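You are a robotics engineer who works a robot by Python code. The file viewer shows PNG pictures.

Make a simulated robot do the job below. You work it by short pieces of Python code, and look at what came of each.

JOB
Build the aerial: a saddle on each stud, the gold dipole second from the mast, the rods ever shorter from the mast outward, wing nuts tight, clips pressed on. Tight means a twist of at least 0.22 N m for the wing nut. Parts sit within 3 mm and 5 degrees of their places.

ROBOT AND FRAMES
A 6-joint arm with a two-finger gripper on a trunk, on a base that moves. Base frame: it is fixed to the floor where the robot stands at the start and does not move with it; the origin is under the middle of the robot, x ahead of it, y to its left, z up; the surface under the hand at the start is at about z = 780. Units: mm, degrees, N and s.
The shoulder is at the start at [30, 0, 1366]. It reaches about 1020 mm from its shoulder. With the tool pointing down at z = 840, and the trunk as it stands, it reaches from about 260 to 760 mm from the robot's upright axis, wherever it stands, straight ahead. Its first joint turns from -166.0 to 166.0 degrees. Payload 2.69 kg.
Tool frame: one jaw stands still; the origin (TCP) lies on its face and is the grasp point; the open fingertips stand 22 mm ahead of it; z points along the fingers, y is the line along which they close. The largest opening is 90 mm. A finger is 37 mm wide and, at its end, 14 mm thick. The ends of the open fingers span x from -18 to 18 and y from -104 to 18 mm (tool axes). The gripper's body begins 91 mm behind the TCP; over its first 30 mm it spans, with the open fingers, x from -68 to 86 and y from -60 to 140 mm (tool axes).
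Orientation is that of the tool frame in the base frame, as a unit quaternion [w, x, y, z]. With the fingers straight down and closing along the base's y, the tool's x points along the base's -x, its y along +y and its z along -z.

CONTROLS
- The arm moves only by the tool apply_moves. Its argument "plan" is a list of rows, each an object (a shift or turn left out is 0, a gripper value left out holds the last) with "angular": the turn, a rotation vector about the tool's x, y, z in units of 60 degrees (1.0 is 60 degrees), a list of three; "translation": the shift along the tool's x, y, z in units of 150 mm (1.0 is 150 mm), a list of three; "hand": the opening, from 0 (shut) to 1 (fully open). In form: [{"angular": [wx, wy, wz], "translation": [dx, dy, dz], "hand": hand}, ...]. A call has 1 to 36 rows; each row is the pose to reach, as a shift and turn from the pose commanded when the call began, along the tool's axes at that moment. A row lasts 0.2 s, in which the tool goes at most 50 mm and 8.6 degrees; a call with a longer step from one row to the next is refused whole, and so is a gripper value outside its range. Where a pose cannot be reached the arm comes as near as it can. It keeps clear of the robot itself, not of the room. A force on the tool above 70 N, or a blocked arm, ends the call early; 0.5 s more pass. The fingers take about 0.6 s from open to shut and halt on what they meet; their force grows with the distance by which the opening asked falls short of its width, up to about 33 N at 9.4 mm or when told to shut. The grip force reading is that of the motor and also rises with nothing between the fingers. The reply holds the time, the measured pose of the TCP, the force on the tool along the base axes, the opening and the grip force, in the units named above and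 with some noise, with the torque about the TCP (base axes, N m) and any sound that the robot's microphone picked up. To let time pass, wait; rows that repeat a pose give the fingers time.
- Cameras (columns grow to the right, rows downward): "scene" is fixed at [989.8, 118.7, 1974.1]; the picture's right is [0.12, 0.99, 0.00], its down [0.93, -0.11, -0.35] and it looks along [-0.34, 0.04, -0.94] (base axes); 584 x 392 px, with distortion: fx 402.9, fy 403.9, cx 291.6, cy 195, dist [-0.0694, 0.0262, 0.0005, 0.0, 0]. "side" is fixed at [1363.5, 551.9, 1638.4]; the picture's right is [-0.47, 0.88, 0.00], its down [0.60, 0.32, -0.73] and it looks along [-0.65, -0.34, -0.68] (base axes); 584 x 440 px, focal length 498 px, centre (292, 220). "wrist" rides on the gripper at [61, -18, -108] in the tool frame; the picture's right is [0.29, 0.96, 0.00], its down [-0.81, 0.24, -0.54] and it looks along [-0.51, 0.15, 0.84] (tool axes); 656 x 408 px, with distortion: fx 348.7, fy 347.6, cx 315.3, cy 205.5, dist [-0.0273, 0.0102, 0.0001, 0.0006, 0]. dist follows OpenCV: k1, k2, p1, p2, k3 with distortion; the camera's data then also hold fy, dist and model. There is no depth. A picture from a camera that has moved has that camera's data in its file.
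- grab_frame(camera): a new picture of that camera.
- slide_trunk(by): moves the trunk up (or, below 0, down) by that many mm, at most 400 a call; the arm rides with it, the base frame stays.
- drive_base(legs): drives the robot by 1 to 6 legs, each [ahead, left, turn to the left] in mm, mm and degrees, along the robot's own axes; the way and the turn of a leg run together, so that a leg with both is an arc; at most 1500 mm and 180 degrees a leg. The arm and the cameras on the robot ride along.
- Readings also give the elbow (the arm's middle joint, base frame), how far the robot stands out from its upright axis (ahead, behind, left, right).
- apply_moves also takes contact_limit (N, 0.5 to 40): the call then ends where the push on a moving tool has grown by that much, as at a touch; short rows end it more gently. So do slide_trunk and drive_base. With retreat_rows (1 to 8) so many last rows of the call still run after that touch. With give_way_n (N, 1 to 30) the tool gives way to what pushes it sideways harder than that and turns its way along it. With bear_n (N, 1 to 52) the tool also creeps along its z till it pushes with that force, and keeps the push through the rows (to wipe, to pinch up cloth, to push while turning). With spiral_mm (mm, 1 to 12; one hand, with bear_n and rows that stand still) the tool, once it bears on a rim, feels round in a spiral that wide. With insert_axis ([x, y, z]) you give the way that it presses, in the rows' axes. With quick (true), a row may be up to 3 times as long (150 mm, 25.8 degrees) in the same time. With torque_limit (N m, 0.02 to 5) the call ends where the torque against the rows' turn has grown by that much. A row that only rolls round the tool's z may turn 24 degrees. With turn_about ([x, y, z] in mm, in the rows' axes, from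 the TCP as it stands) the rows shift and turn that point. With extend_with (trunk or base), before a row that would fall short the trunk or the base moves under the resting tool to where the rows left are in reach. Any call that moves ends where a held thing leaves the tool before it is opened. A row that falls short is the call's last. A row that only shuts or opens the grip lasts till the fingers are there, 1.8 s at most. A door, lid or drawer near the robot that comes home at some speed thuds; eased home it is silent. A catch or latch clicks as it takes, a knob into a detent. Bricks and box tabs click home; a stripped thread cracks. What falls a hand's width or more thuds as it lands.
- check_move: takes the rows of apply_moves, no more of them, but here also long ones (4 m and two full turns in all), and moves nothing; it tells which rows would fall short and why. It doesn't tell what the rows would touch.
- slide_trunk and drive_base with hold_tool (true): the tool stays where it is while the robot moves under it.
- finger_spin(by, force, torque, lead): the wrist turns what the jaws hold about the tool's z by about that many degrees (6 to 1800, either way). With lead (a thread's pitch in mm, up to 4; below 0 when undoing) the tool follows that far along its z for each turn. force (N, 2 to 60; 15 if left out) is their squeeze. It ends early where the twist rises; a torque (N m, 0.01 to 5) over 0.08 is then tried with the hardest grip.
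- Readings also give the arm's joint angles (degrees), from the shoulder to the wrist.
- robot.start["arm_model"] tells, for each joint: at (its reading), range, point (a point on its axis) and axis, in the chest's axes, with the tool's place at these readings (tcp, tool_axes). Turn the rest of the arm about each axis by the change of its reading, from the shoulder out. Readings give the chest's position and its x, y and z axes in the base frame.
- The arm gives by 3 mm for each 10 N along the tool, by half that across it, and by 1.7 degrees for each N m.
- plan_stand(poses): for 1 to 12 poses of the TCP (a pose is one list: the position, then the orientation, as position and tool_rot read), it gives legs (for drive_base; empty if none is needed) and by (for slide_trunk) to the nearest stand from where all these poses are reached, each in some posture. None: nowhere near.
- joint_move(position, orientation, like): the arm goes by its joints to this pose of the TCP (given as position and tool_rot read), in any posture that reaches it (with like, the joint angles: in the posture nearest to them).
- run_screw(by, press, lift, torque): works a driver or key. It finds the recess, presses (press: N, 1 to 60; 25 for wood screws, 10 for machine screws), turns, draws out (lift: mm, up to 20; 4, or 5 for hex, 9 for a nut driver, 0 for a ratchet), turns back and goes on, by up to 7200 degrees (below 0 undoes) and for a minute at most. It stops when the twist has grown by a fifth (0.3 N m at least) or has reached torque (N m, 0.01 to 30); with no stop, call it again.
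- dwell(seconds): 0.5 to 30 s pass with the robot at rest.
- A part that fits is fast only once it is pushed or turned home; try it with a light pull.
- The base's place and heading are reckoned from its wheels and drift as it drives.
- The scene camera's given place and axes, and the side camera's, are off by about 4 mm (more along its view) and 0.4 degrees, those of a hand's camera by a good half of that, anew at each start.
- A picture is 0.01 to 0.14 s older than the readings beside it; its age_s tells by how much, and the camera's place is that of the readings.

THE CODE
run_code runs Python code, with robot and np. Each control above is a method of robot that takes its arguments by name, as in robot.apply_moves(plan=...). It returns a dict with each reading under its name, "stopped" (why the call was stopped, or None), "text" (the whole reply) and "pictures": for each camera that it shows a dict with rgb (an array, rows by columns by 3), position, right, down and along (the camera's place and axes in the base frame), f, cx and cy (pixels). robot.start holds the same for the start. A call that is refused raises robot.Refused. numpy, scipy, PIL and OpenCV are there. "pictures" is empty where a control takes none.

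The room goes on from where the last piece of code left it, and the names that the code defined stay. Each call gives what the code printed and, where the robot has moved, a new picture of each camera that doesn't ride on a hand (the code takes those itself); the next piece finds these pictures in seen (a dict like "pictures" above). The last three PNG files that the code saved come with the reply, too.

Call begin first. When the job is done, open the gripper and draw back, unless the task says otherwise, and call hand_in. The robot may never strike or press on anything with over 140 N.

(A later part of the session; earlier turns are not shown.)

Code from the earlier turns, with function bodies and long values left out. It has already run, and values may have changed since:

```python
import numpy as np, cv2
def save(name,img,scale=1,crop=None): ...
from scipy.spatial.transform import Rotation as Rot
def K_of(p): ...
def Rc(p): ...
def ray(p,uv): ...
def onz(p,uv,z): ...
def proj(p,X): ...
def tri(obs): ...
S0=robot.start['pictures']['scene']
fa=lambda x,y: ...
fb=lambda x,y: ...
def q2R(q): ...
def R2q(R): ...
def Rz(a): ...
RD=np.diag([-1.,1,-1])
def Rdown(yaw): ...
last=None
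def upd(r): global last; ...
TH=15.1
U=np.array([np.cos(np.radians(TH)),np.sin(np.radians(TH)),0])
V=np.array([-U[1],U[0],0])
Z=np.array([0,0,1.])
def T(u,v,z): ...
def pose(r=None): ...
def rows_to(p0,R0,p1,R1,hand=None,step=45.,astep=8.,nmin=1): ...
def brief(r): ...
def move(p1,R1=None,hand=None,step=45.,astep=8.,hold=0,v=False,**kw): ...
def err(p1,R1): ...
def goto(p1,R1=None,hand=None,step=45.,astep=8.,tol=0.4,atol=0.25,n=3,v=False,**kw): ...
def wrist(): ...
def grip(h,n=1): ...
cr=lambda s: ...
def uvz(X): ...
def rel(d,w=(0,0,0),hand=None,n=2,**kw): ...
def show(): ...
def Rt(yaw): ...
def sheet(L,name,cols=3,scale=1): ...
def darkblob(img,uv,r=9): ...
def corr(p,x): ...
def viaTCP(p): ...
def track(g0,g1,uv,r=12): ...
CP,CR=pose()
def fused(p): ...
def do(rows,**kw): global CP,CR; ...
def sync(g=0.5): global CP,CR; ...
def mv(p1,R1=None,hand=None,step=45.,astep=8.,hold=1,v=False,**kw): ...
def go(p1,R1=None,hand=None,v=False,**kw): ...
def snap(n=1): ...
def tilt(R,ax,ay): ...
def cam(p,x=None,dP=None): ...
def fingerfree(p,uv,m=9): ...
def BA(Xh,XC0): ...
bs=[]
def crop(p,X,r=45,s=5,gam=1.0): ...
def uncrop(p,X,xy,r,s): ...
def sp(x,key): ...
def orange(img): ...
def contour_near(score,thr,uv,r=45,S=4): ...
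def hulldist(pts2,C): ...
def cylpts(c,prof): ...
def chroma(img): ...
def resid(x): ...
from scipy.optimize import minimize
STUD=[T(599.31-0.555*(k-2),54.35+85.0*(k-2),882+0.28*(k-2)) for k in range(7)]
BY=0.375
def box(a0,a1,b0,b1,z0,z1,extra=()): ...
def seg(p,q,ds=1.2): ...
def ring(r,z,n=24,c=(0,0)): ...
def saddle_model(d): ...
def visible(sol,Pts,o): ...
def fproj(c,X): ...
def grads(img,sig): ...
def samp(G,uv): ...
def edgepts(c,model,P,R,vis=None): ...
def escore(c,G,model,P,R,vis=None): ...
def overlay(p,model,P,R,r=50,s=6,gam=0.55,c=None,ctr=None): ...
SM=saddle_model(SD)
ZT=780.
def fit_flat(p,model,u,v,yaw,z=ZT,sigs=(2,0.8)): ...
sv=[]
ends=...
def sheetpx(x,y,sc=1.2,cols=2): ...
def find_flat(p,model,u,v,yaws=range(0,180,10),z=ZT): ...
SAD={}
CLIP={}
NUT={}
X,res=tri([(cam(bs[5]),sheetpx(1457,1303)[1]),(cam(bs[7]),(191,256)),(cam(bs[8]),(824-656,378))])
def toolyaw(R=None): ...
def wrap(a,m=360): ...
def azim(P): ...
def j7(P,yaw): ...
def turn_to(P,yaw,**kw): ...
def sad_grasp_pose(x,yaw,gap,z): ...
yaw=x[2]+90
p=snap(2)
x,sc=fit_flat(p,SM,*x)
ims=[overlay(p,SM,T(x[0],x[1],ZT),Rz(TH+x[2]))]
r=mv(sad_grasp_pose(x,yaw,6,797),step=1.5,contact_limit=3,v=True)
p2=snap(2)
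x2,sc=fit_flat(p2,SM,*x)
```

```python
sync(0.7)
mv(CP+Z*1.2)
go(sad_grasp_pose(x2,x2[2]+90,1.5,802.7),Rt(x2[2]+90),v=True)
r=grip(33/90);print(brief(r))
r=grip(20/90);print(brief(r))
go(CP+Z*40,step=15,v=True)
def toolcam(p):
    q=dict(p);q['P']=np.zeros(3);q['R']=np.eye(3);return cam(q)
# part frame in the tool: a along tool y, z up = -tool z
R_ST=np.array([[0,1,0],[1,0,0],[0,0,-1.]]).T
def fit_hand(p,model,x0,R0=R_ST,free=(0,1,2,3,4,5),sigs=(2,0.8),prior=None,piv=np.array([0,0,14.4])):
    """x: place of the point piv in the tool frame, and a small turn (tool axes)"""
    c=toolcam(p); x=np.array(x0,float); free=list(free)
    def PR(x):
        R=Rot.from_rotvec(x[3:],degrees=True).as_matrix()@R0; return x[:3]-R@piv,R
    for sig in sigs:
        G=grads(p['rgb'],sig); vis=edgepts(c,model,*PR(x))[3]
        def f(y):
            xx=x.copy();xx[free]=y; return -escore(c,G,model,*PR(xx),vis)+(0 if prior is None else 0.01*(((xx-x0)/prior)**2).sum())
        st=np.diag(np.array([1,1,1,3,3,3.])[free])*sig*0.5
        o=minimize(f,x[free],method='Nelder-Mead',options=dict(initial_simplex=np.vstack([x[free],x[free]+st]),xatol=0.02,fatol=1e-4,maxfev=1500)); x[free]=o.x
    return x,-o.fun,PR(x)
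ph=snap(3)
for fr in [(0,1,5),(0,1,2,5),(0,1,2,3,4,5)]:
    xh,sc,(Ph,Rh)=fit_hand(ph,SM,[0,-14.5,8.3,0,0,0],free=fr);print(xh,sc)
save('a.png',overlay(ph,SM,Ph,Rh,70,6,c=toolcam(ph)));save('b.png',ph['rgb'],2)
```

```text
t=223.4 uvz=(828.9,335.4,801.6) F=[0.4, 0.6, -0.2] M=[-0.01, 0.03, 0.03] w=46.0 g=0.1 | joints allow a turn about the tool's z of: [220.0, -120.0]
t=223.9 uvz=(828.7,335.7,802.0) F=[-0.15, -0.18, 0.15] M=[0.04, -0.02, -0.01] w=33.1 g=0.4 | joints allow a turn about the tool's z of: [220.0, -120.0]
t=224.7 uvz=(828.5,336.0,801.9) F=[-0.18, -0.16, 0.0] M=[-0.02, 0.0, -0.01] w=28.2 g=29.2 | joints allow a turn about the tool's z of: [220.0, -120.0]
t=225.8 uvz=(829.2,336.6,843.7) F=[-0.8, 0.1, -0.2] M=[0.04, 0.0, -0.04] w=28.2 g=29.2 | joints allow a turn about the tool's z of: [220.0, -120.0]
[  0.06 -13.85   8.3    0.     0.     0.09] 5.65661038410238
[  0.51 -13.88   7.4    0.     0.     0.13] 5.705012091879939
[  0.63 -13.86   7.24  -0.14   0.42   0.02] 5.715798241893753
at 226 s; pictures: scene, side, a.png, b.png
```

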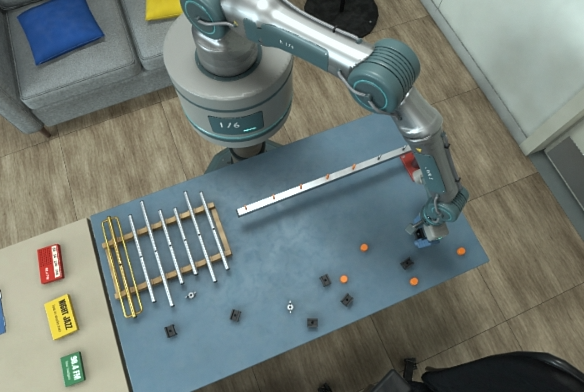

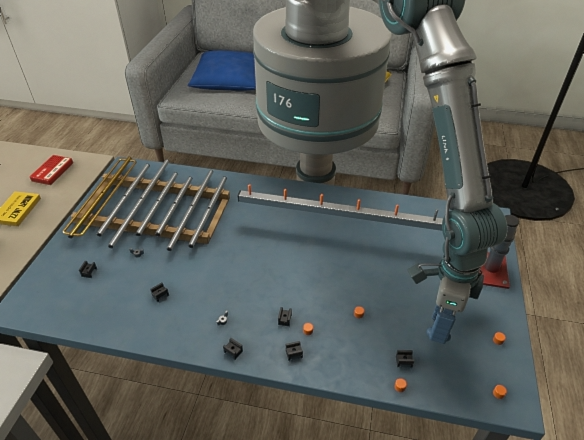

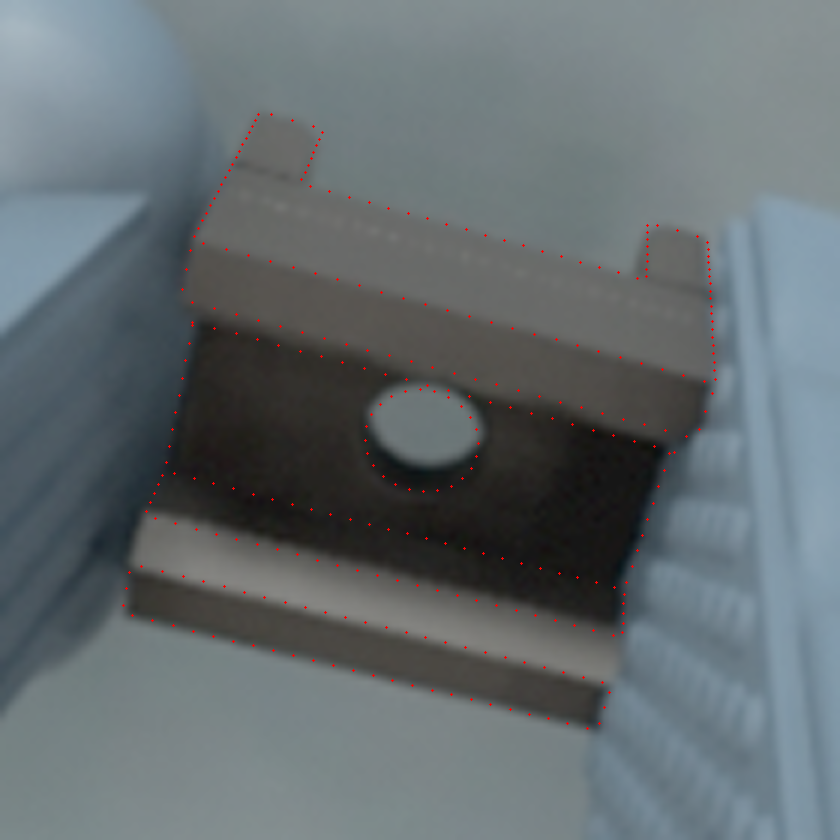

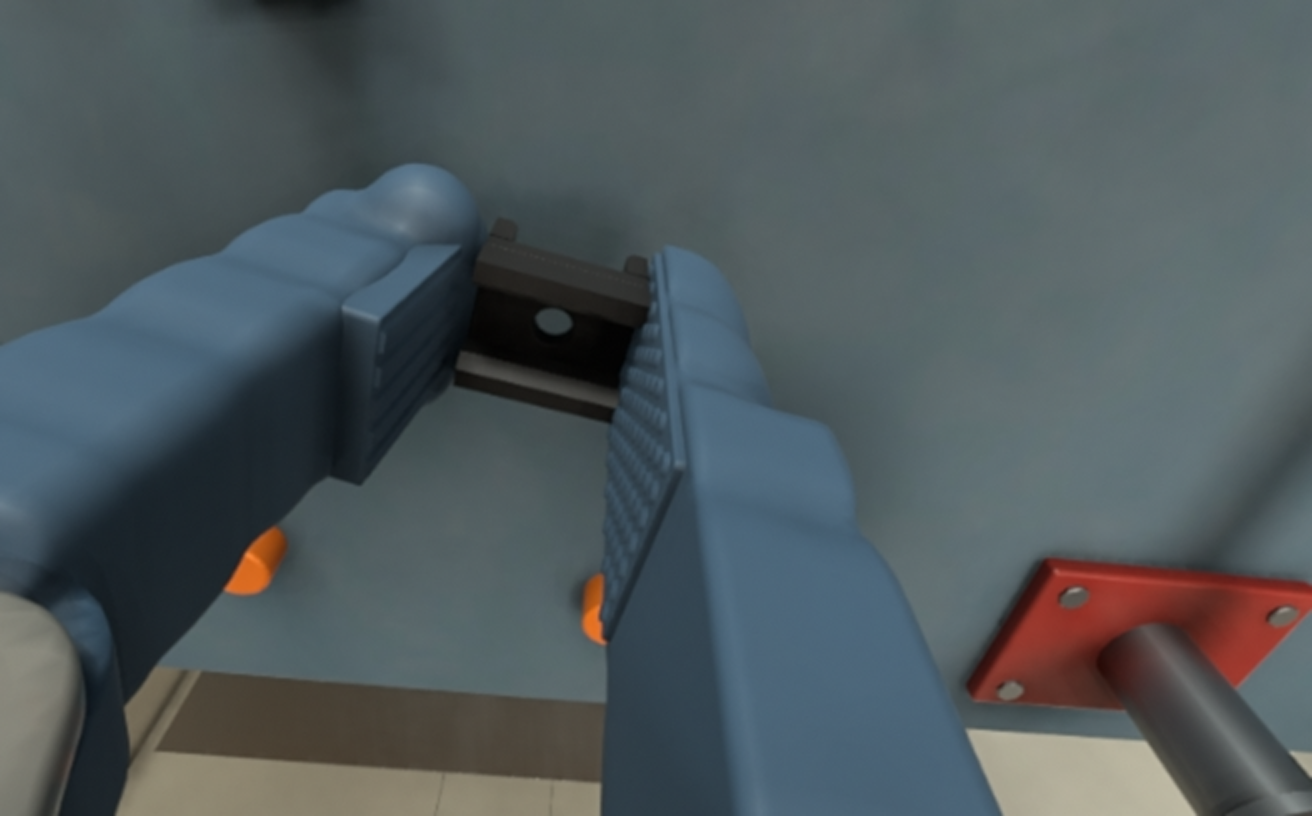

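```python
hh=np.array([0.4,-13.9,7.6])
k=4; Rp=Rt(90+BY)
def over(k,Rp,hh,z,off=(0,0,0)):
    P=STUD[k]-Rp@(hh+np.array(off,float)); P[2]=z; return P
go(CP*[1,1,0]+[0,0,965])
go(over(k,Rp,hh,965,(22,0,0)),Rp)
go(over(k,Rp,hh,940,(22,0,0)),Rp,v=True)
p=snap(3)
def stud_model(c,S,h=27.8,r=3.0,hw=10,L=(-45,45)):
    # frame: a=u, b=v at the stud's foot
    Rb=Rz(TH+BY); o=Rb.T@(c['position']-S); d=o[:2]/np.linalg.norm(o[:2]); n=np.array([-d[1],d[0]])
    E=[seg((s*hw,L[0],0),(s*hw,L[1],0),3) for s in(1,-1)]
    E+=[seg((*(s*r*n),0),(*(s*r*n),h-1.5),0.8) for s in(1,-1)]
    b=ring(r,0,32);E.append(b[b[:,:2]@d>0]); t=ring(r,h-1.5,32);E.append(t[t[:,:2]@d<0])
    return [],np.vstack(E)
im=overlay(p,stud_model(cam(p),STUD[k]),STUD[k],Rz(TH+BY),90,5,0.8)
save('a.png',im);save('b.png',p['rgb'],2)
```

```text
t=231.9 uvz=(584.1,247.0,939.5) F=[0.6, -0.2, 0.0] M=[0.03, -0.01, -0.04] w=28.2 g=29.8 | joints allow a turn about the tool's z of: [230.0, -130.0]
at 232 s; pictures: scene, side, a.png, b.png
```

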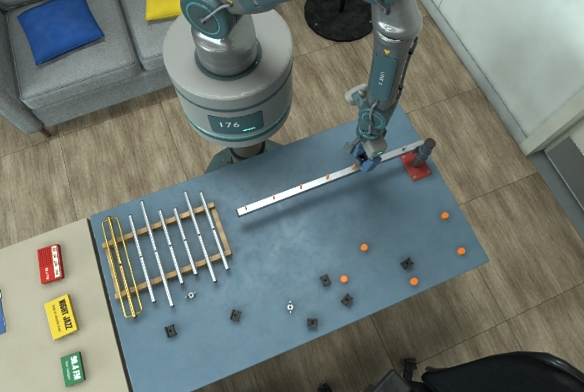

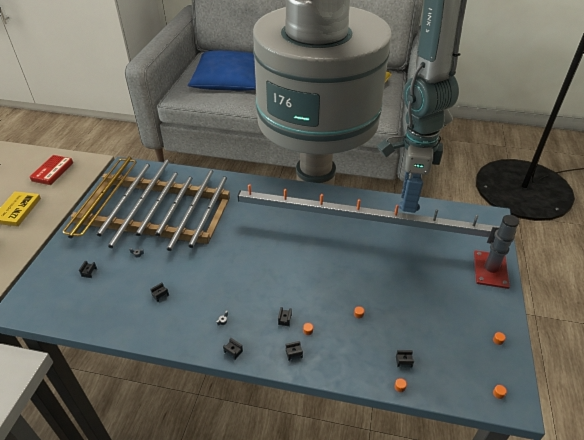

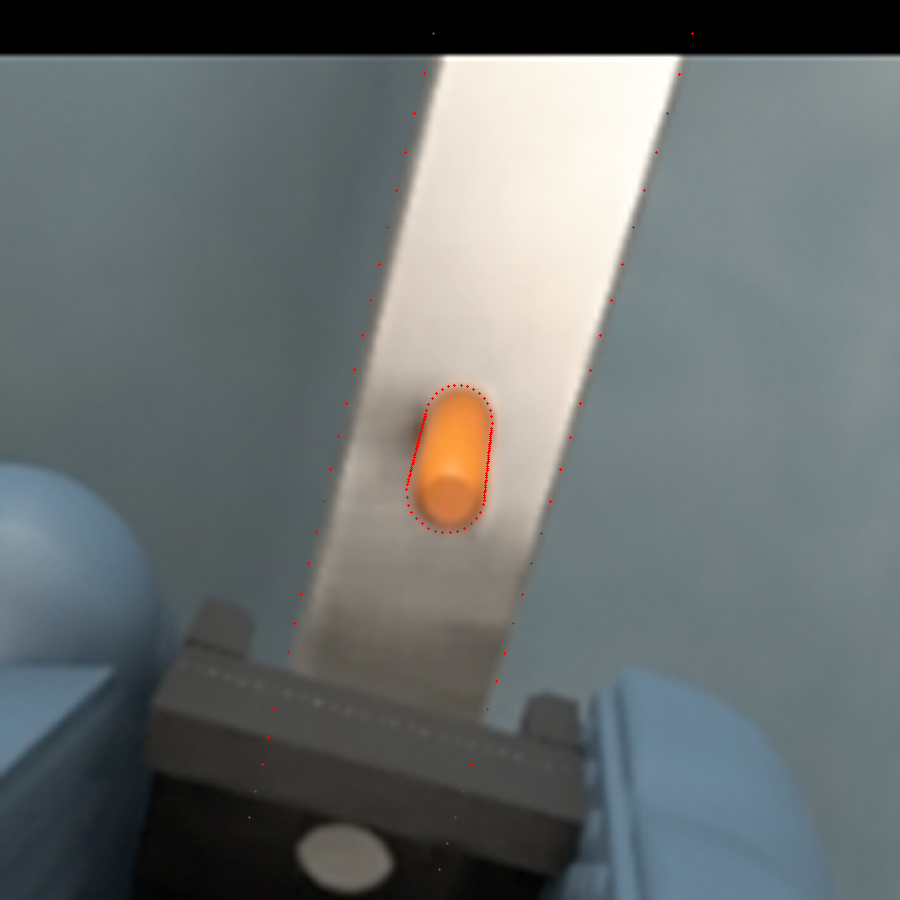

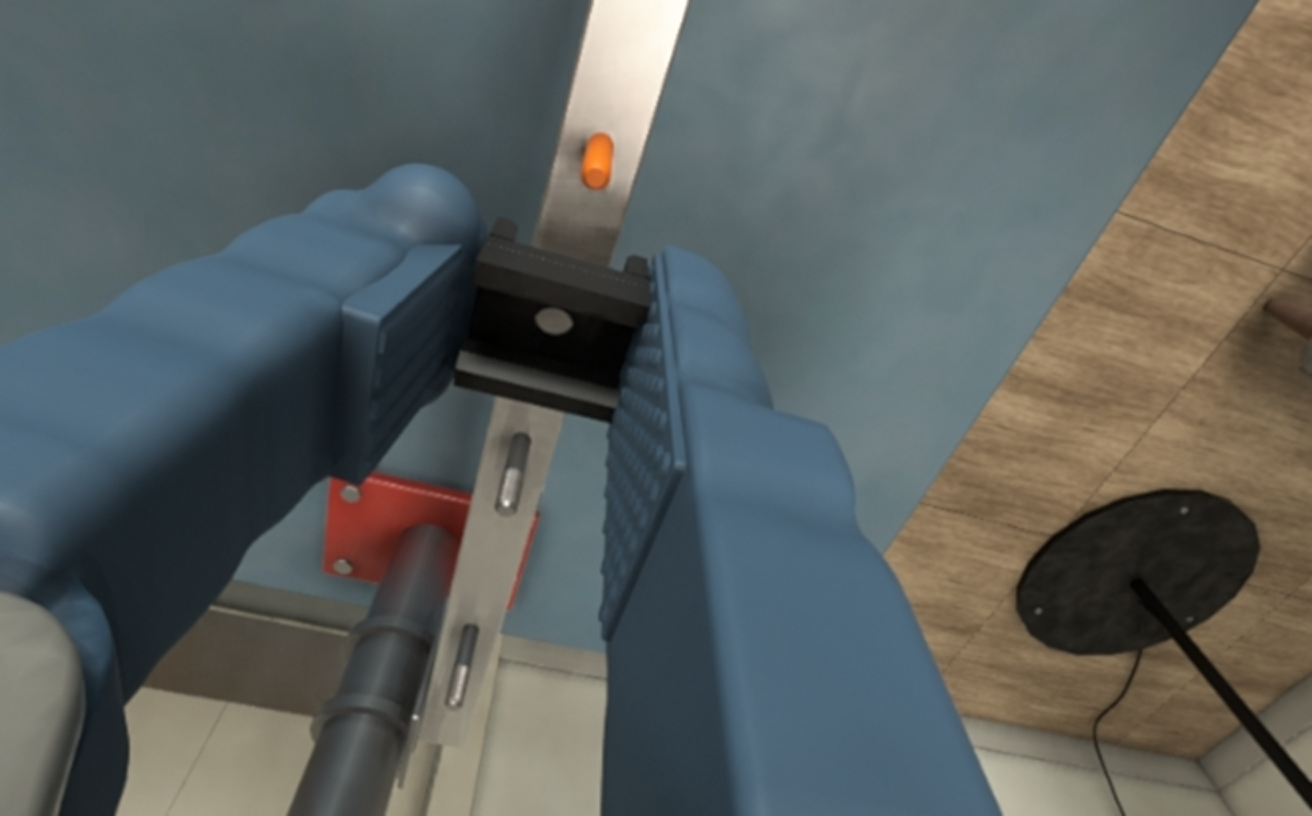

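```python
go(over(k,Rp,hh,938),Rp)
go(over(k,Rp,hh,926),Rp,step=10)
pa=snap(2)
r=mv(over(k,Rp,hh,908),Rp,step=3,contact_limit=5,v=True)
pb=snap(2);print(brief(last))
if not r['stopped']:
    r=mv(over(k,Rp,hh,890),Rp,step=2,contact_limit=5,v=True)
pc=snap(2);print(brief(last),uvz(pc['P']))
def hcrop(p,gam=0.6): return (255*(p['rgb'][60:260,170:390]/255.)**gam).astype(np.uint8)
sheet([hcrop(q) for q in(pa,pb,pc)],'a.png',3,2.4)
```

```text
t=236.3 uvz=(584.1,224.8,911.4) F=[-0.3, -0.3, -0.6] M=[-0.04, 0.01, -0.02] w=28.2 g=29.3 STOP:stopped in row 6: the force on the tool changed by as much as was asked; the commanded pose now lies on the row's line, as far along as the tool got | joints allow a turn about the tool's z of: [330.0, -210.0] | stopped in row 6: the force on the tool changed by as much as was asked; the commanded pose now lies on the row's line, as far along as the tool got
t=236.8 uvz=(584.3,225.2,911.8) F=[-0.83, -0.27, -0.5] M=[-0.01, 0.04, 0.02] w=28.2 g=28.9
t=237.4 uvz=(584.4,225.0,911.7) F=[-2.68, -0.74, 0.1] M=[0.03, 0.02, 0.03] w=28.2 g=29.2 [585.14 225.03 912.01]
at 237 s; pictures: scene, side, a.png
```

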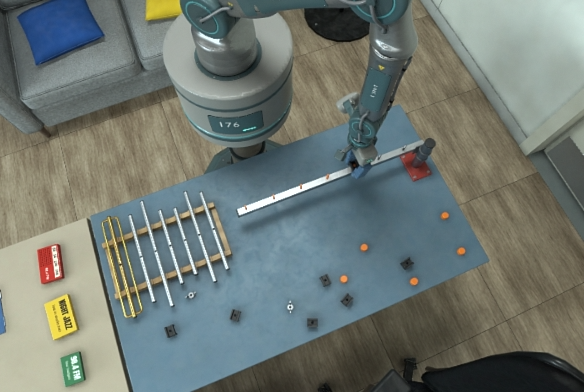

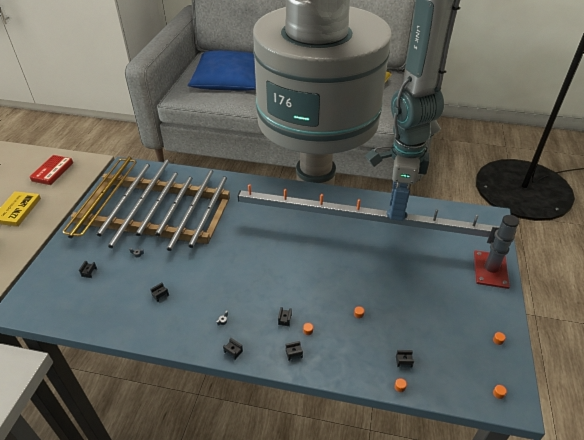

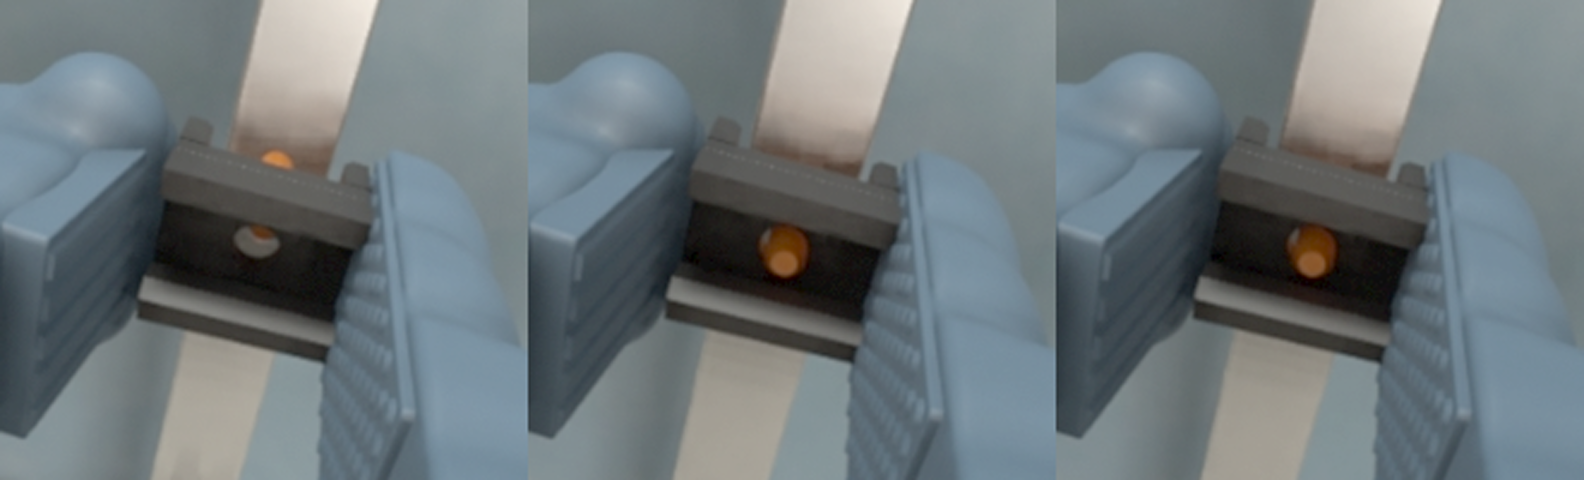

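```python
def brief(r):
    p,R=pose(r); F=np.array(r.get('mean force',r['force']))
    s=f"t={r['clock']} uvz=({p@U:.1f},{p@V:.1f},{p[2]:.1f}) Fuvz=({F@U:.1f},{F@V:.1f},{F[2]:.1f}) M={r['moment']} w={r['width']} g={r['grasp_force']}"
    if r.get('stopped'): s+=' STOP:'+str(r['stopped'])[:70]
    known=('clock','position','tool_rot','force','mean force','moment','width','grasp_force','joint angles','elbow','trunk travel','robot x','stands out','chest','joints allow','stopped in')
    ex=[l for l in r['text'].split('\n') if not l.startswith(known)]
    if ex: s+=' | '+' | '.join(ex)
    return s
def down(dz,lat=(0,0,0),step=2,lim=6,v=True,**kw):
    """relative to the commanded pose: first shift sideways, then sink by dz"""
    lat=np.array(lat,float); n=int(np.ceil(abs(dz)/step))
    rows=[{'translation':[float(x) for x in CR.T@(lat-Z*dz*i/n)/150]} for i in range(1,n+1)]
    r=do(rows+[rows[-1]],contact_limit=lim,**kw)
    if v: print(brief(r))
    return r
print(last['joint angles'])
r=down(20,-0.6*U,lim=8)
pc=snap(2);print(brief(last),uvz(pc['P']),last['joint angles'])
sheet([hcrop(q) for q in(pb,pc)],'a.png',2,3)
```

```text
[-54.8, 53.8, 0.0, 125.3, 1.1, 1.0, -52.4]
t=239.7 uvz=(582.7,224.9,893.1) Fuvz=(0.6,0.9,2.5) M=[0.01, 0.0, 0.02] w=28.2 g=29.7
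t=240.2 uvz=(582.7,224.9,893.1) Fuvz=(0.2,-0.2,2.6) M=[0.0, -0.01, 0.0] w=28.2 g=29.3 [583.25 225.3  892.84] [-54.9, 56.7, 0.0, 124.0, 0.5, -0.8, -51.7]
at 240 s; pictures: scene, side, a.png
```

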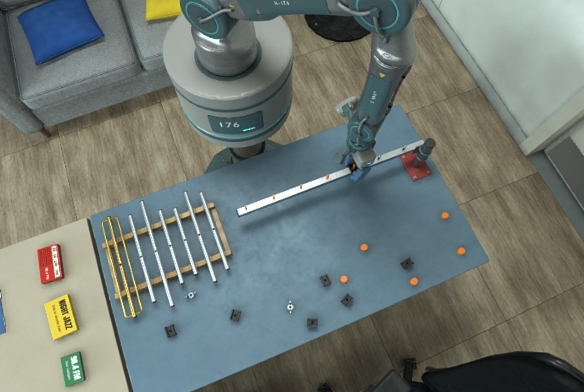

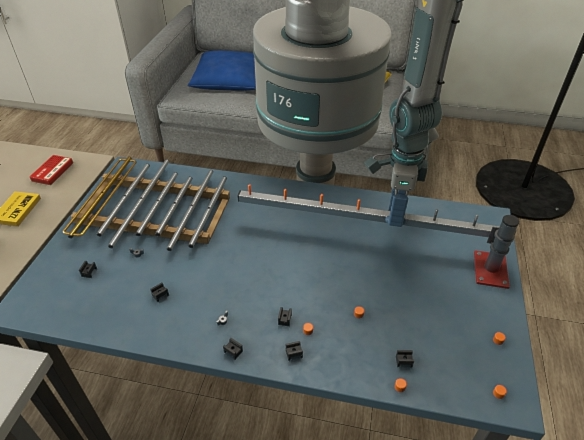

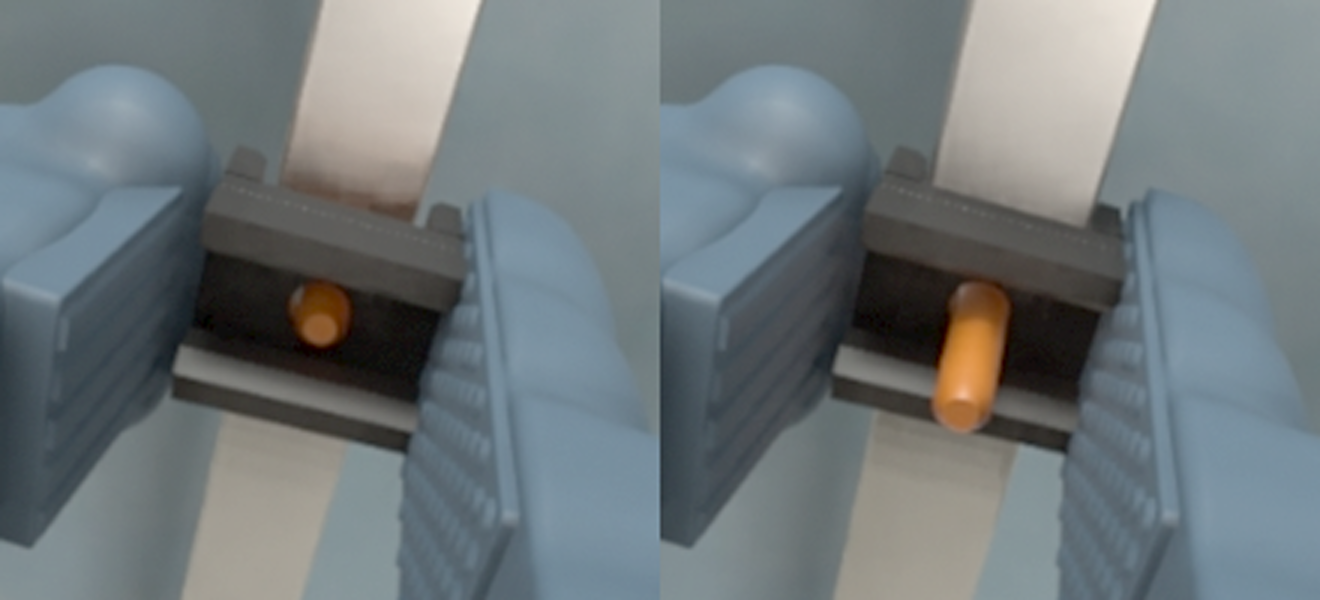

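```python
r=down(1.5,lim=10,step=1)
r=down(-1.5,lim=20,step=2)
def release(w,back=2.5,up=45,v=True):
    r=grip(w/90)
    r=mv(CP+CR[:,1]*back,contact_limit=8)
    r=mv(CP+Z*up,step=5,contact_limit=5,v=v)
    sync(0.6); return r
release(42)
p=snap(2)
Ps=STUD[k]-Z*10
def fit_on(p,k,model=None):
    c=cam(p); x=np.array([0,0,0,0.]);model=model or SM
    for sig in(1.5,0.8):
        G=grads(p['rgb'],sig)
        PR=lambda x:(STUD[k]-Z*10+T(*x[:3]),Rz(TH+BY+x[3]))
        vis=edgepts(c,model,*PR(x))[3]
        o=minimize(lambda x:-escore(c,G,model,*PR(x),vis),x,method='Nelder-Mead',options=dict(initial_simplex=np.vstack([x,x+np.diag([1,1,1,3.])*sig*.5]),xatol=0.02,fatol=1e-4));x=o.x
    return x,-o.fun,PR(x)
x,sc,PR_=fit_on(p,k);print(x,sc)
save('a.png',overlay(p,SM,*PR_,60,6))
```

```text
t=241.0 uvz=(582.7,224.9,893.1) Fuvz=(0.5,-1.3,6.2) M=[-0.02, -0.09, -0.02] w=28.2 g=29.0
t=241.6 uvz=(582.7,225.0,893.1) Fuvz=(0.7,-0.3,3.8) M=[0.0, -0.04, 0.02] w=28.2 g=29.1
t=246.0 uvz=(580.1,225.5,937.0) Fuvz=(-0.0,1.1,0.1) M=[0.0, -0.02, -0.01] w=42.2 g=0.1
[-0.44  0.55 -1.86 -0.04] 5.902592273810828
at 246 s; pictures: scene, side, a.png
```

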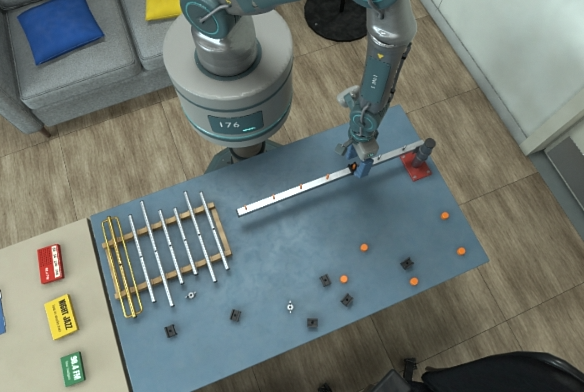

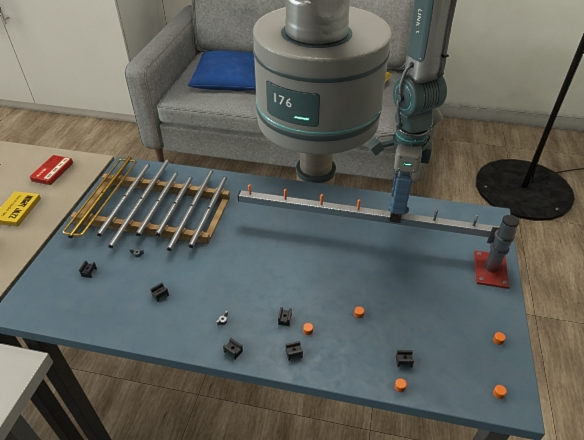

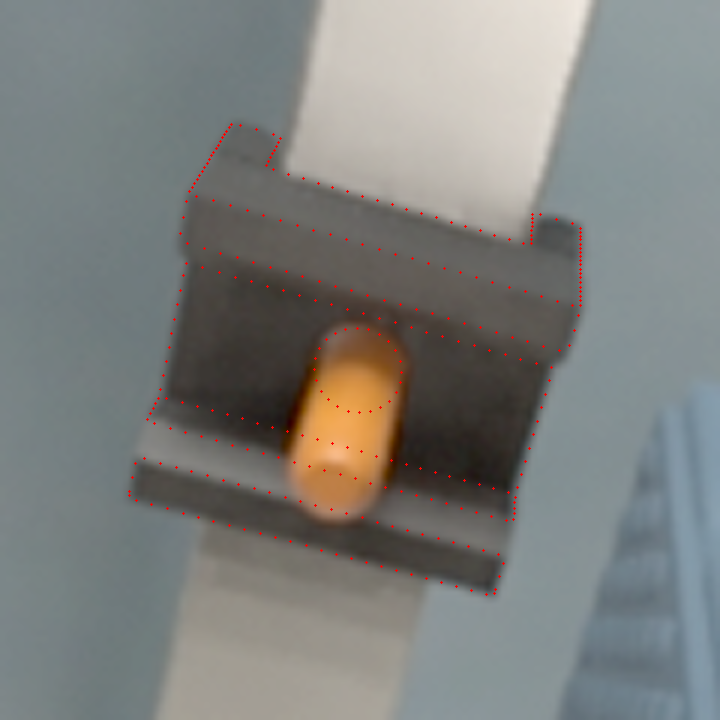

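```python
ZS=965.
def rise(z=ZS):
    if CP[2]<z-1: mv(CP*[1,1,0]+[0,0,z],hold=0)
def pick_saddle(nm,yaw=None):
    x=SAD[nm]
    if yaw is None:
        opts=[wrap(x[2]+90),wrap(x[2]-90)]; P=T(x[0],x[1],0)
        opts=[y for y in opts if abs(j7(P,y))<160]; yaw=min(opts,key=lambda y:abs(y-60))
    rise()
    turn_to(sad_grasp_pose(x,yaw,6,ZS),yaw,hand=46/90)
    go(sad_grasp_pose(x,yaw,4,845)); p=snap(2)
    x2,sc=fit_flat(p,SM,*x); print('seen',x2,round(sc,2)); ims=[overlay(p,SM,T(x2[0],x2[1],ZT),Rz(TH+x2[2]),70,4)]
    if sc<4 or np.linalg.norm(x2[:2]-x[:2])>4:
        save('a.png',p['rgb'],2); raise RuntimeError('saddle not as expected')
    yaw+=x2[2]-x[2]; SAD[nm]=x2
    go(sad_grasp_pose(x2,yaw,3.5,828),Rt(yaw),step=20)
    r=mv(sad_grasp_pose(x2,yaw,3.5,803),step=5,contact_limit=5)
    if r['stopped'] and CP[2]>805: raise RuntimeError('touched')
    mv(sad_grasp_pose(x2,yaw,1.5,802.8))
    grip(33/90); r=grip(20/90); print(brief(r))
    if not 26<r['width']<30.5: raise RuntimeError('bad grip')
    go(CP+Z*40,step=15)
    ph=snap(3); xh,sc,(Ph,Rh)=fit_hand(ph,SM,[0,-14,8,0,0,0]); print('in hand',xh,round(sc,2))
    ims.append(overlay(ph,SM,Ph,Rh,70,4,c=toolcam(ph)))
    if sc<4 or np.abs(xh[3:]).max()>3: sheet(ims,'a.png',2); raise RuntimeError('crooked')
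    return xh,ims
def fit_stud(p,k,h=27.8):
    c=cam(p); m=stud_model(c,STUD[k]-Z,h=h+1,hw=9.8,L=(-20,12)); x=np.zeros(2)
    for sig in (1.5,0.8):
        G=grads(p['rgb'],sig)
        o=minimize(lambda x:-escore(c,G,m,STUD[k]-Z+T(*x,0),Rz(TH+BY)),x,method='Nelder-Mead',options=dict(initial_simplex=np.vstack([x,x+np.eye(2)*sig*.5]),xatol=0.02,fatol=1e-4));x=o.x
    return x,-o.fun,overlay(p,m,STUD[k]-Z+T(*x,0),Rz(TH+BY),70,4,0.8)
def seat(zgoal,lim=8,tries=5,step=2.5):
    for i in range(tries):
        F=np.array(last.get('mean force',last['force'])); lat=np.clip(F*[1,1,0]*0.15,-0.8,0.8) if i else np.zeros(3)
        r=down(CP[2]-zgoal+3,lat,step=step,lim=lim)
        r=upd(robot.dwell(seconds=0.5))
        if pose()[0][2]<zgoal+1.8: return True
    return False
def place_saddle(k,xh,ims):
    hh=xh[:3]; Rp=Rt(90+BY+xh[5])
    rise()
    turn_to(over(k,Rp,hh,ZS,(20,0,0) if k<6 else (12,0,0)),90+BY+xh[5])
    go(over(k,Rp,hh,942,(20,0,0) if k<6 else (12,0,0)),Rp)
    p=snap(2); d,sc,im=fit_stud(p,k); ims.append(im)
    # stud relative to the commanded pose
    d3=T(*d,0)+0.6*(p['CP']-p['P'])*[1,1,0]; print('stud off',d,round(sc,2),'use',uvz(d3))
    if np.linalg.norm(d)>2.5: sheet(ims,'a.png',3); raise RuntimeError('stud off')
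    d3*=0.6
    mv(over(k,Rp,hh,940)+d3,Rp); mv(over(k,Rp,hh,928)+d3,Rp,step=10)
    zg=STUD[k][2]-1.6+4.4+hh[2]
    ok=seat(zg); p=snap(2); print(ok,zg,brief(last),uvz(p['P']))
    if not ok:
        ims.append(cv2.resize(hcrop(p),(560,560))); sheet(ims,'a.png',2); raise RuntimeError('not seated')
    release(42,v=False)
    p=snap(2); x,sc,PR_=fit_on(p,k); print('on boom',x,round(sc,2)); ims.append(overlay(p,SM,*PR_,70,4))
    return ims
xh,ims=pick_saddle('F')
ims=place_saddle(6,xh,ims); sheet(ims,'a.png',2)
```

```text
seen [906.98 275.99 101.13] 4.61
t=257.7 uvz=(904.2,290.5,801.7) Fuvz=(-0.4,-0.2,-0.0) M=[0.0, -0.01, 0.0] w=28.4 g=29.3
in hand [  0.41 -13.86   6.12   0.41   0.54   0.1 ] 5.2
stud off [-0.71  0.34] 5.07 use [-0.52  0.45  0.  ]
t=270.5 uvz=(582.8,394.6,908.9) Fuvz=(-3.7,-0.2,1.5) M=[0.03, 0.08, 0.01] w=28.4 g=29.1 STOP:stopped in row 10: the force on the tool changed by as much as was ask
t=272.1 uvz=(581.1,394.8,907.6) Fuvz=(-0.4,0.0,0.3) M=[-0.01, 0.02, -0.02] w=28.4 g=29.7 STOP:stopped in row 3: the force on the tool changed by as much as was aske
t=275.0 uvz=(582.4,395.0,891.8) Fuvz=(-1.0,-0.6,1.3) M=[0.01, -0.01, 0.01] w=28.4 g=29.8 STOP:stopped in row 9: the force on the tool changed by as much as was aske
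True 892.0406307626813 t=276.1 uvz=(582.3,395.1,891.8) Fuvz=(-0.2,-0.2,1.2) M=[0.01, 0.02, 0.01] w=28.4 g=29.5 [582.63 394.98 892.4 ]
on boom [-0.49  0.23 -2.05 -0.11] 5.55
at 280 s; pictures: scene, side, a.png
```

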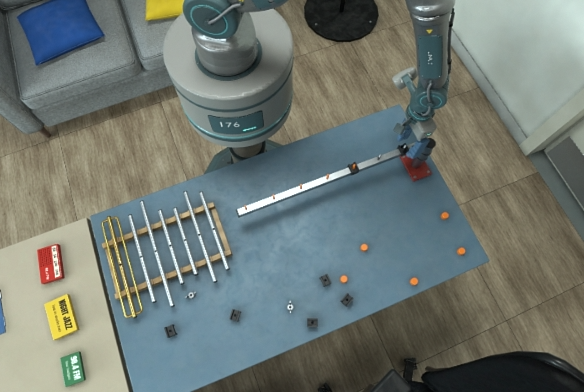

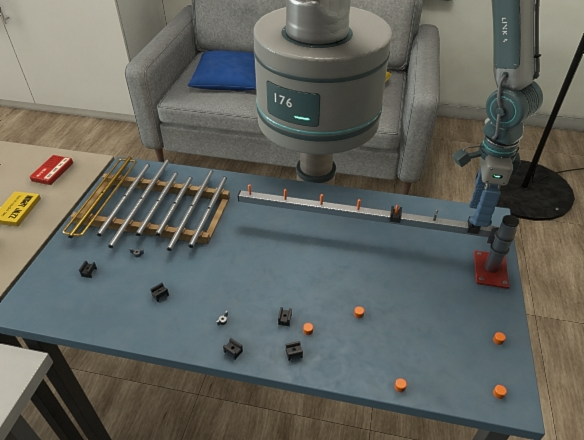

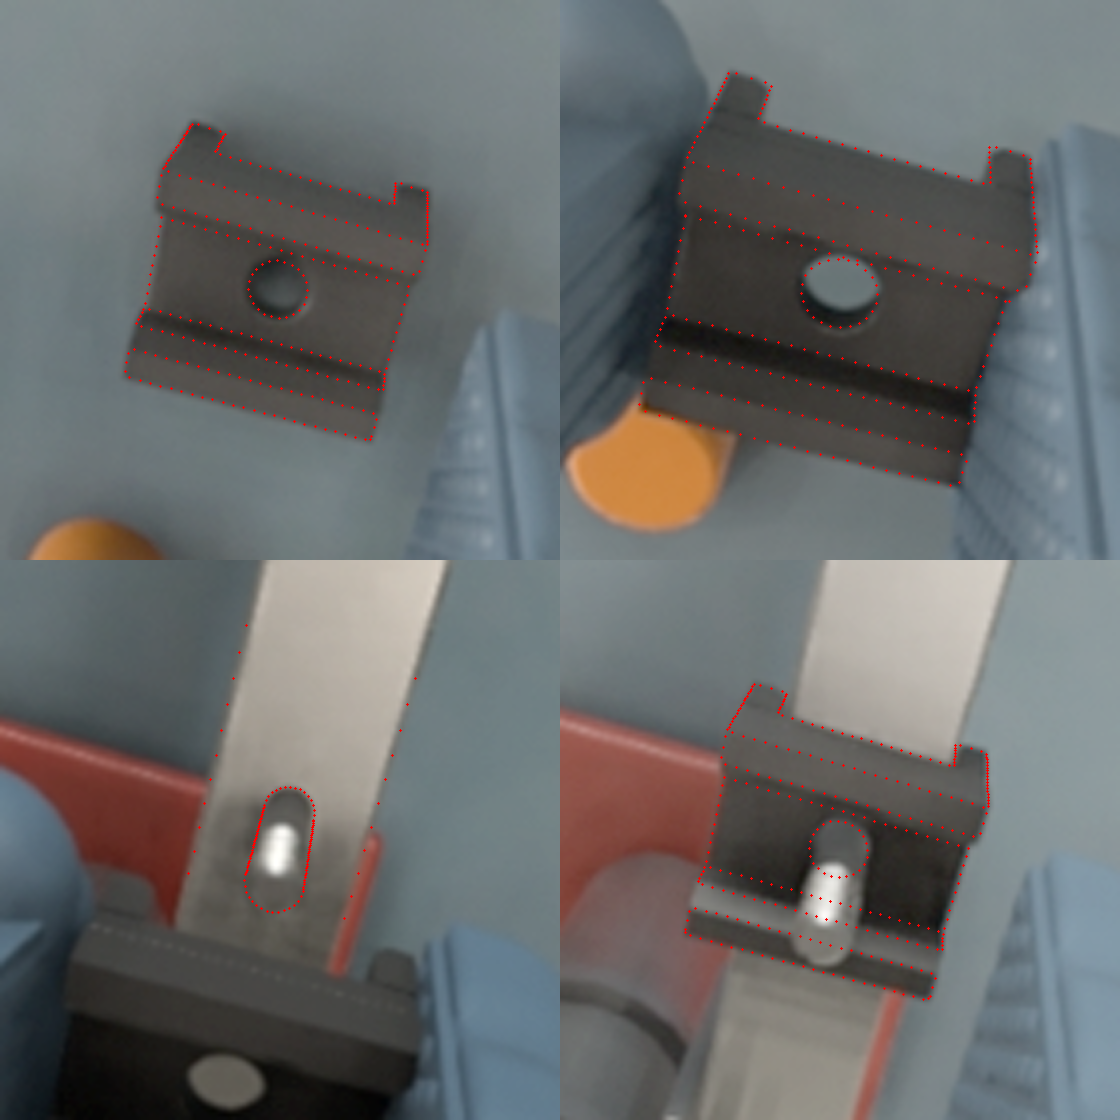

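```python
def fit_stud(p,k,h=27.8):
    c=cam(p); L=(-20,12) if (c['position']-STUD[k])@V<0 else (-12,20)
    m=stud_model(c,STUD[k]-Z,h=h+1,hw=9.8,L=L); x=np.zeros(2)
    for sig in (1.5,0.8):
        G=grads(p['rgb'],sig)
        o=minimize(lambda x:-escore(c,G,m,STUD[k]-Z+T(*x,0),Rz(TH+BY)),x,method='Nelder-Mead',options=dict(initial_simplex=np.vstack([x,x+np.eye(2)*sig*.5]),xatol=0.02,fatol=1e-4));x=o.x
    return x,-o.fun,overlay(p,m,STUD[k]-Z+T(*x,0),Rz(TH+BY),70,4,0.8)
def place_saddle(k,xh,ims,y0=90):
    hh=xh[:3]; yaw=y0+BY+xh[5]; Rp=Rt(yaw)
    rise()
    turn_to(over(k,Rp,hh,ZS,(20,0,0)),yaw)
    go(over(k,Rp,hh,942,(20,0,0)),Rp)
    p=snap(2); d,sc,im=fit_stud(p,k); ims.append(im)
    d3=T(*d,0)+0.6*(p['CP']-p['P'])*[1,1,0]; print('stud off',d,round(sc,2),'use',uvz(d3))
    if np.linalg.norm(d)>2.5: sheet(ims,'a.png',3); raise RuntimeError('stud off')
    d3=d3*0.7-0.3*U
    mv(over(k,Rp,hh,940)+d3,Rp); mv(over(k,Rp,hh,928)+d3,Rp,step=10)
    zg=STUD[k][2]-1.6+4.4+hh[2]
    ok=seat(zg); p=snap(2); print(ok,zg,brief(last),uvz(p['P']))
    if not ok:
        ims.append(cv2.resize(hcrop(p),(560,560))); sheet(ims,'a.png',2); raise RuntimeError('not seated')
    release(42,v=False)
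    p=snap(2); x,sc,PR_=fit_on(p,k); print('on boom',x,round(sc,2)); ims.append(overlay(p,SM,*PR_,70,4))
    return ims
xh,ims=pick_saddle('E')
ims=place_saddle(5,xh,ims); sheet(ims,'a.png',4,0.7)
xh,ims=pick_saddle('C')
ims=place_saddle(3,xh,ims); sheet(ims,'b.png',4,0.7)
```

```text
seen [935.6   65.69 116.63] 4.11
t=291.1 uvz=(928.9,80.6,803.4) Fuvz=(-0.1,0.0,0.1) M=[-0.04, -0.01, -0.03] w=28.6 g=29.8
in hand [  1.27 -13.84   7.16   0.35   0.32  -0.01] 5.33
stud off [-0.81  1.29] 6.11 use [-0.58  1.28  0.  ]
t=305.6 uvz=(582.9,311.3,892.7) Fuvz=(-0.2,-0.3,1.3) M=[0.02, -0.01, 0.03] w=28.6 g=29.6 STOP:stopped in row 16: the force on the tool changed by as much as was ask
True 892.8045281297977 t=306.6 uvz=(582.7,311.0,892.7) Fuvz=(0.3,0.4,0.8) M=[0.0, 0.01, 0.06] w=28.6 g=29.5 [583.33 311.2  892.72]
on boom [-1.02 -0.22 -1.86 -0.2 ] 5.74
seen [860.88  28.89   2.77] 5.64
t=321.7 uvz=(843.9,27.9,804.0) Fuvz=(-0.1,-0.1,-0.0) M=[-0.01, 0.05, -0.02] w=28.1 g=29.7
in hand [ -1.14 -13.82   7.14   0.38   1.09  -0.25] 6.12
stud off [-0.98 -0.4 ] 6.89 use [-0.51 -0.08  0.  ]
t=334.5 uvz=(583.0,137.7,893.0) Fuvz=(-0.5,-0.4,1.8) M=[-0.03, 0.0, -0.02] w=28.1 g=29.7 STOP:stopped in row 17: the force on the tool changed by as much as was ask
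True 892.2247317283757 t=335.5 uvz=(582.9,137.8,893.0) Fuvz=(0.0,-0.0,0.9) M=[-0.02, 0.0, -0.01] w=28.1 g=29.7 [584.02 137.58 893.18]
on boom [ 0.22  0.05 -1.09 -0.33] 6.26
at 340 s; pictures: scene, side, a.png, b.png
```

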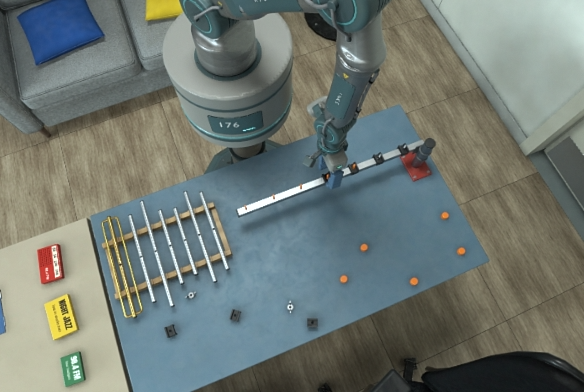

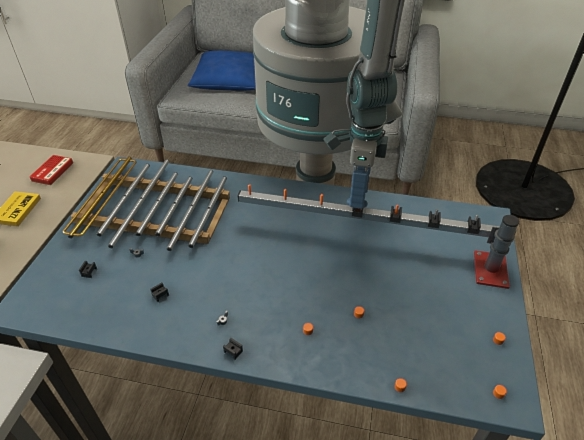

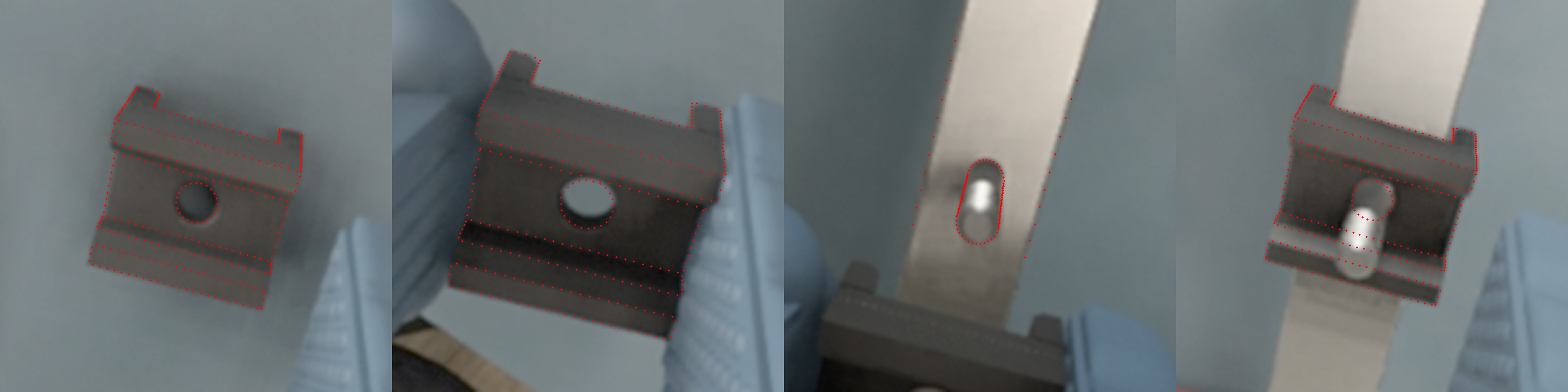

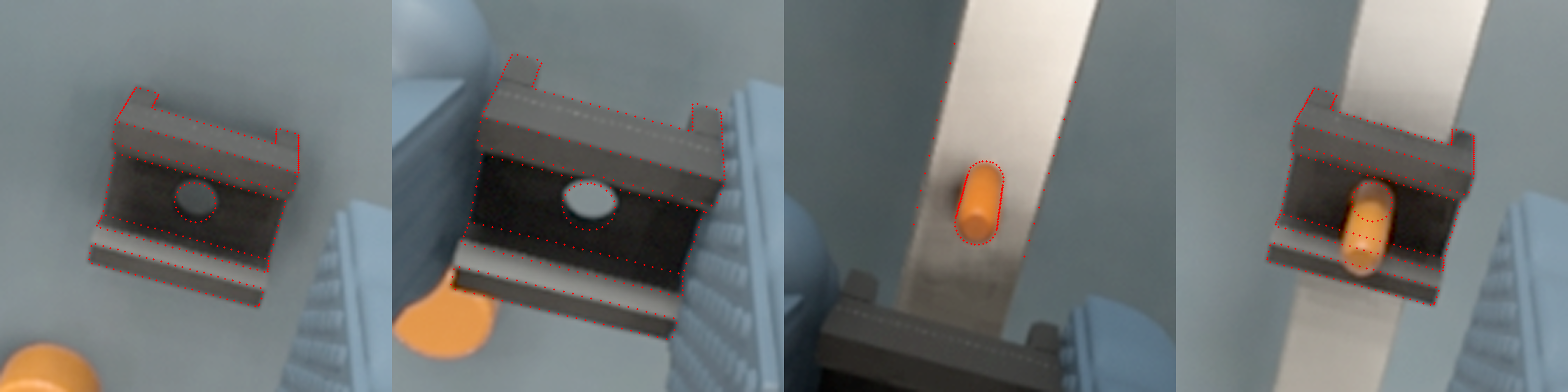

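```python
xh,ims=pick_saddle('D')
ims=place_saddle(2,xh,ims,-90); sheet(ims,'a.png',4,0.7)
xh,ims=pick_saddle('B',wrap(SAD['B'][2]+90))
ims=place_saddle(1,xh,ims,-90); sheet(ims,'b.png',4,0.7)
xh,ims=pick_saddle('A',wrap(SAD['A'][2]-90))
ims=place_saddle(0,xh,ims,-90); sheet(ims,'c.png',4,0.7)
```

```text
seen [957.31 -52.21  67.17] 4.72
t=352.8 uvz=(965.2,-36.1,804.4) Fuvz=(-0.1,-0.1,0.1) M=[-0.01, 0.01, 0.01] w=28.5 g=30.1
in hand [ -0.54 -13.85   8.33  -0.3    0.26   0.06] 5.39
stud off [0.66 0.82] 7.6 use [0.54 0.61 0.  ]
t=366.9 uvz=(612.2,54.1,895.2) Fuvz=(0.5,0.6,1.3) M=[-0.03, -0.01, -0.01] w=28.5 g=29.2 STOP:stopped in row 17: the force on the tool changed by as much as was ask
t=368.7 uvz=(612.0,54.1,895.2) Fuvz=(1.0,0.8,0.8) M=[-0.01, 0.02, -0.01] w=28.5 g=29.4 STOP:stopped in row 4: the force on the tool changed by as much as was aske
t=370.4 uvz=(612.1,54.2,895.2) Fuvz=(1.0,0.2,2.3) M=[-0.03, 0.05, 0.0] w=28.5 g=29.9 STOP:stopped in row 3: the force on the tool changed by as much as was aske
t=372.1 uvz=(612.1,54.3,895.2) Fuvz=(2.2,0.9,1.6) M=[-0.02, 0.0, -0.01] w=28.5 g=29.4 STOP:stopped in row 4: the force on the tool changed by as much as was aske
t=373.8 uvz=(612.1,54.3,895.2) Fuvz=(0.8,-0.2,1.7) M=[-0.03, 0.03, 0.02] w=28.5 g=29.5 STOP:stopped in row 3: the force on the tool changed by as much as was aske
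False 893.1303590586514 t=374.8 uvz=(612.6,54.1,895.2) Fuvz=(-0.1,0.5,0.8) M=[-0.03, 0.0, 0.03] w=28.5 g=29.6 [613.02  54.67 893.55]
Traceback (most recent call last):
  File "code31", line 3, in <module>
    ims=place_saddle(2,xh,ims,-90); sheet(ims,'a.png',4,0.7)
  File "code30", line 22, in place_saddle
    ims.append(cv2.resize(hcrop(p),(560,560))); sheet(ims,'a.png',2); raise RuntimeError('not seated')
                                                                      ^^^^^^^^^^^^^^^^^^^^^^^^^^^^^^^^
RuntimeError: not seated
at 375 s; pictures: scene, side, a.png
```

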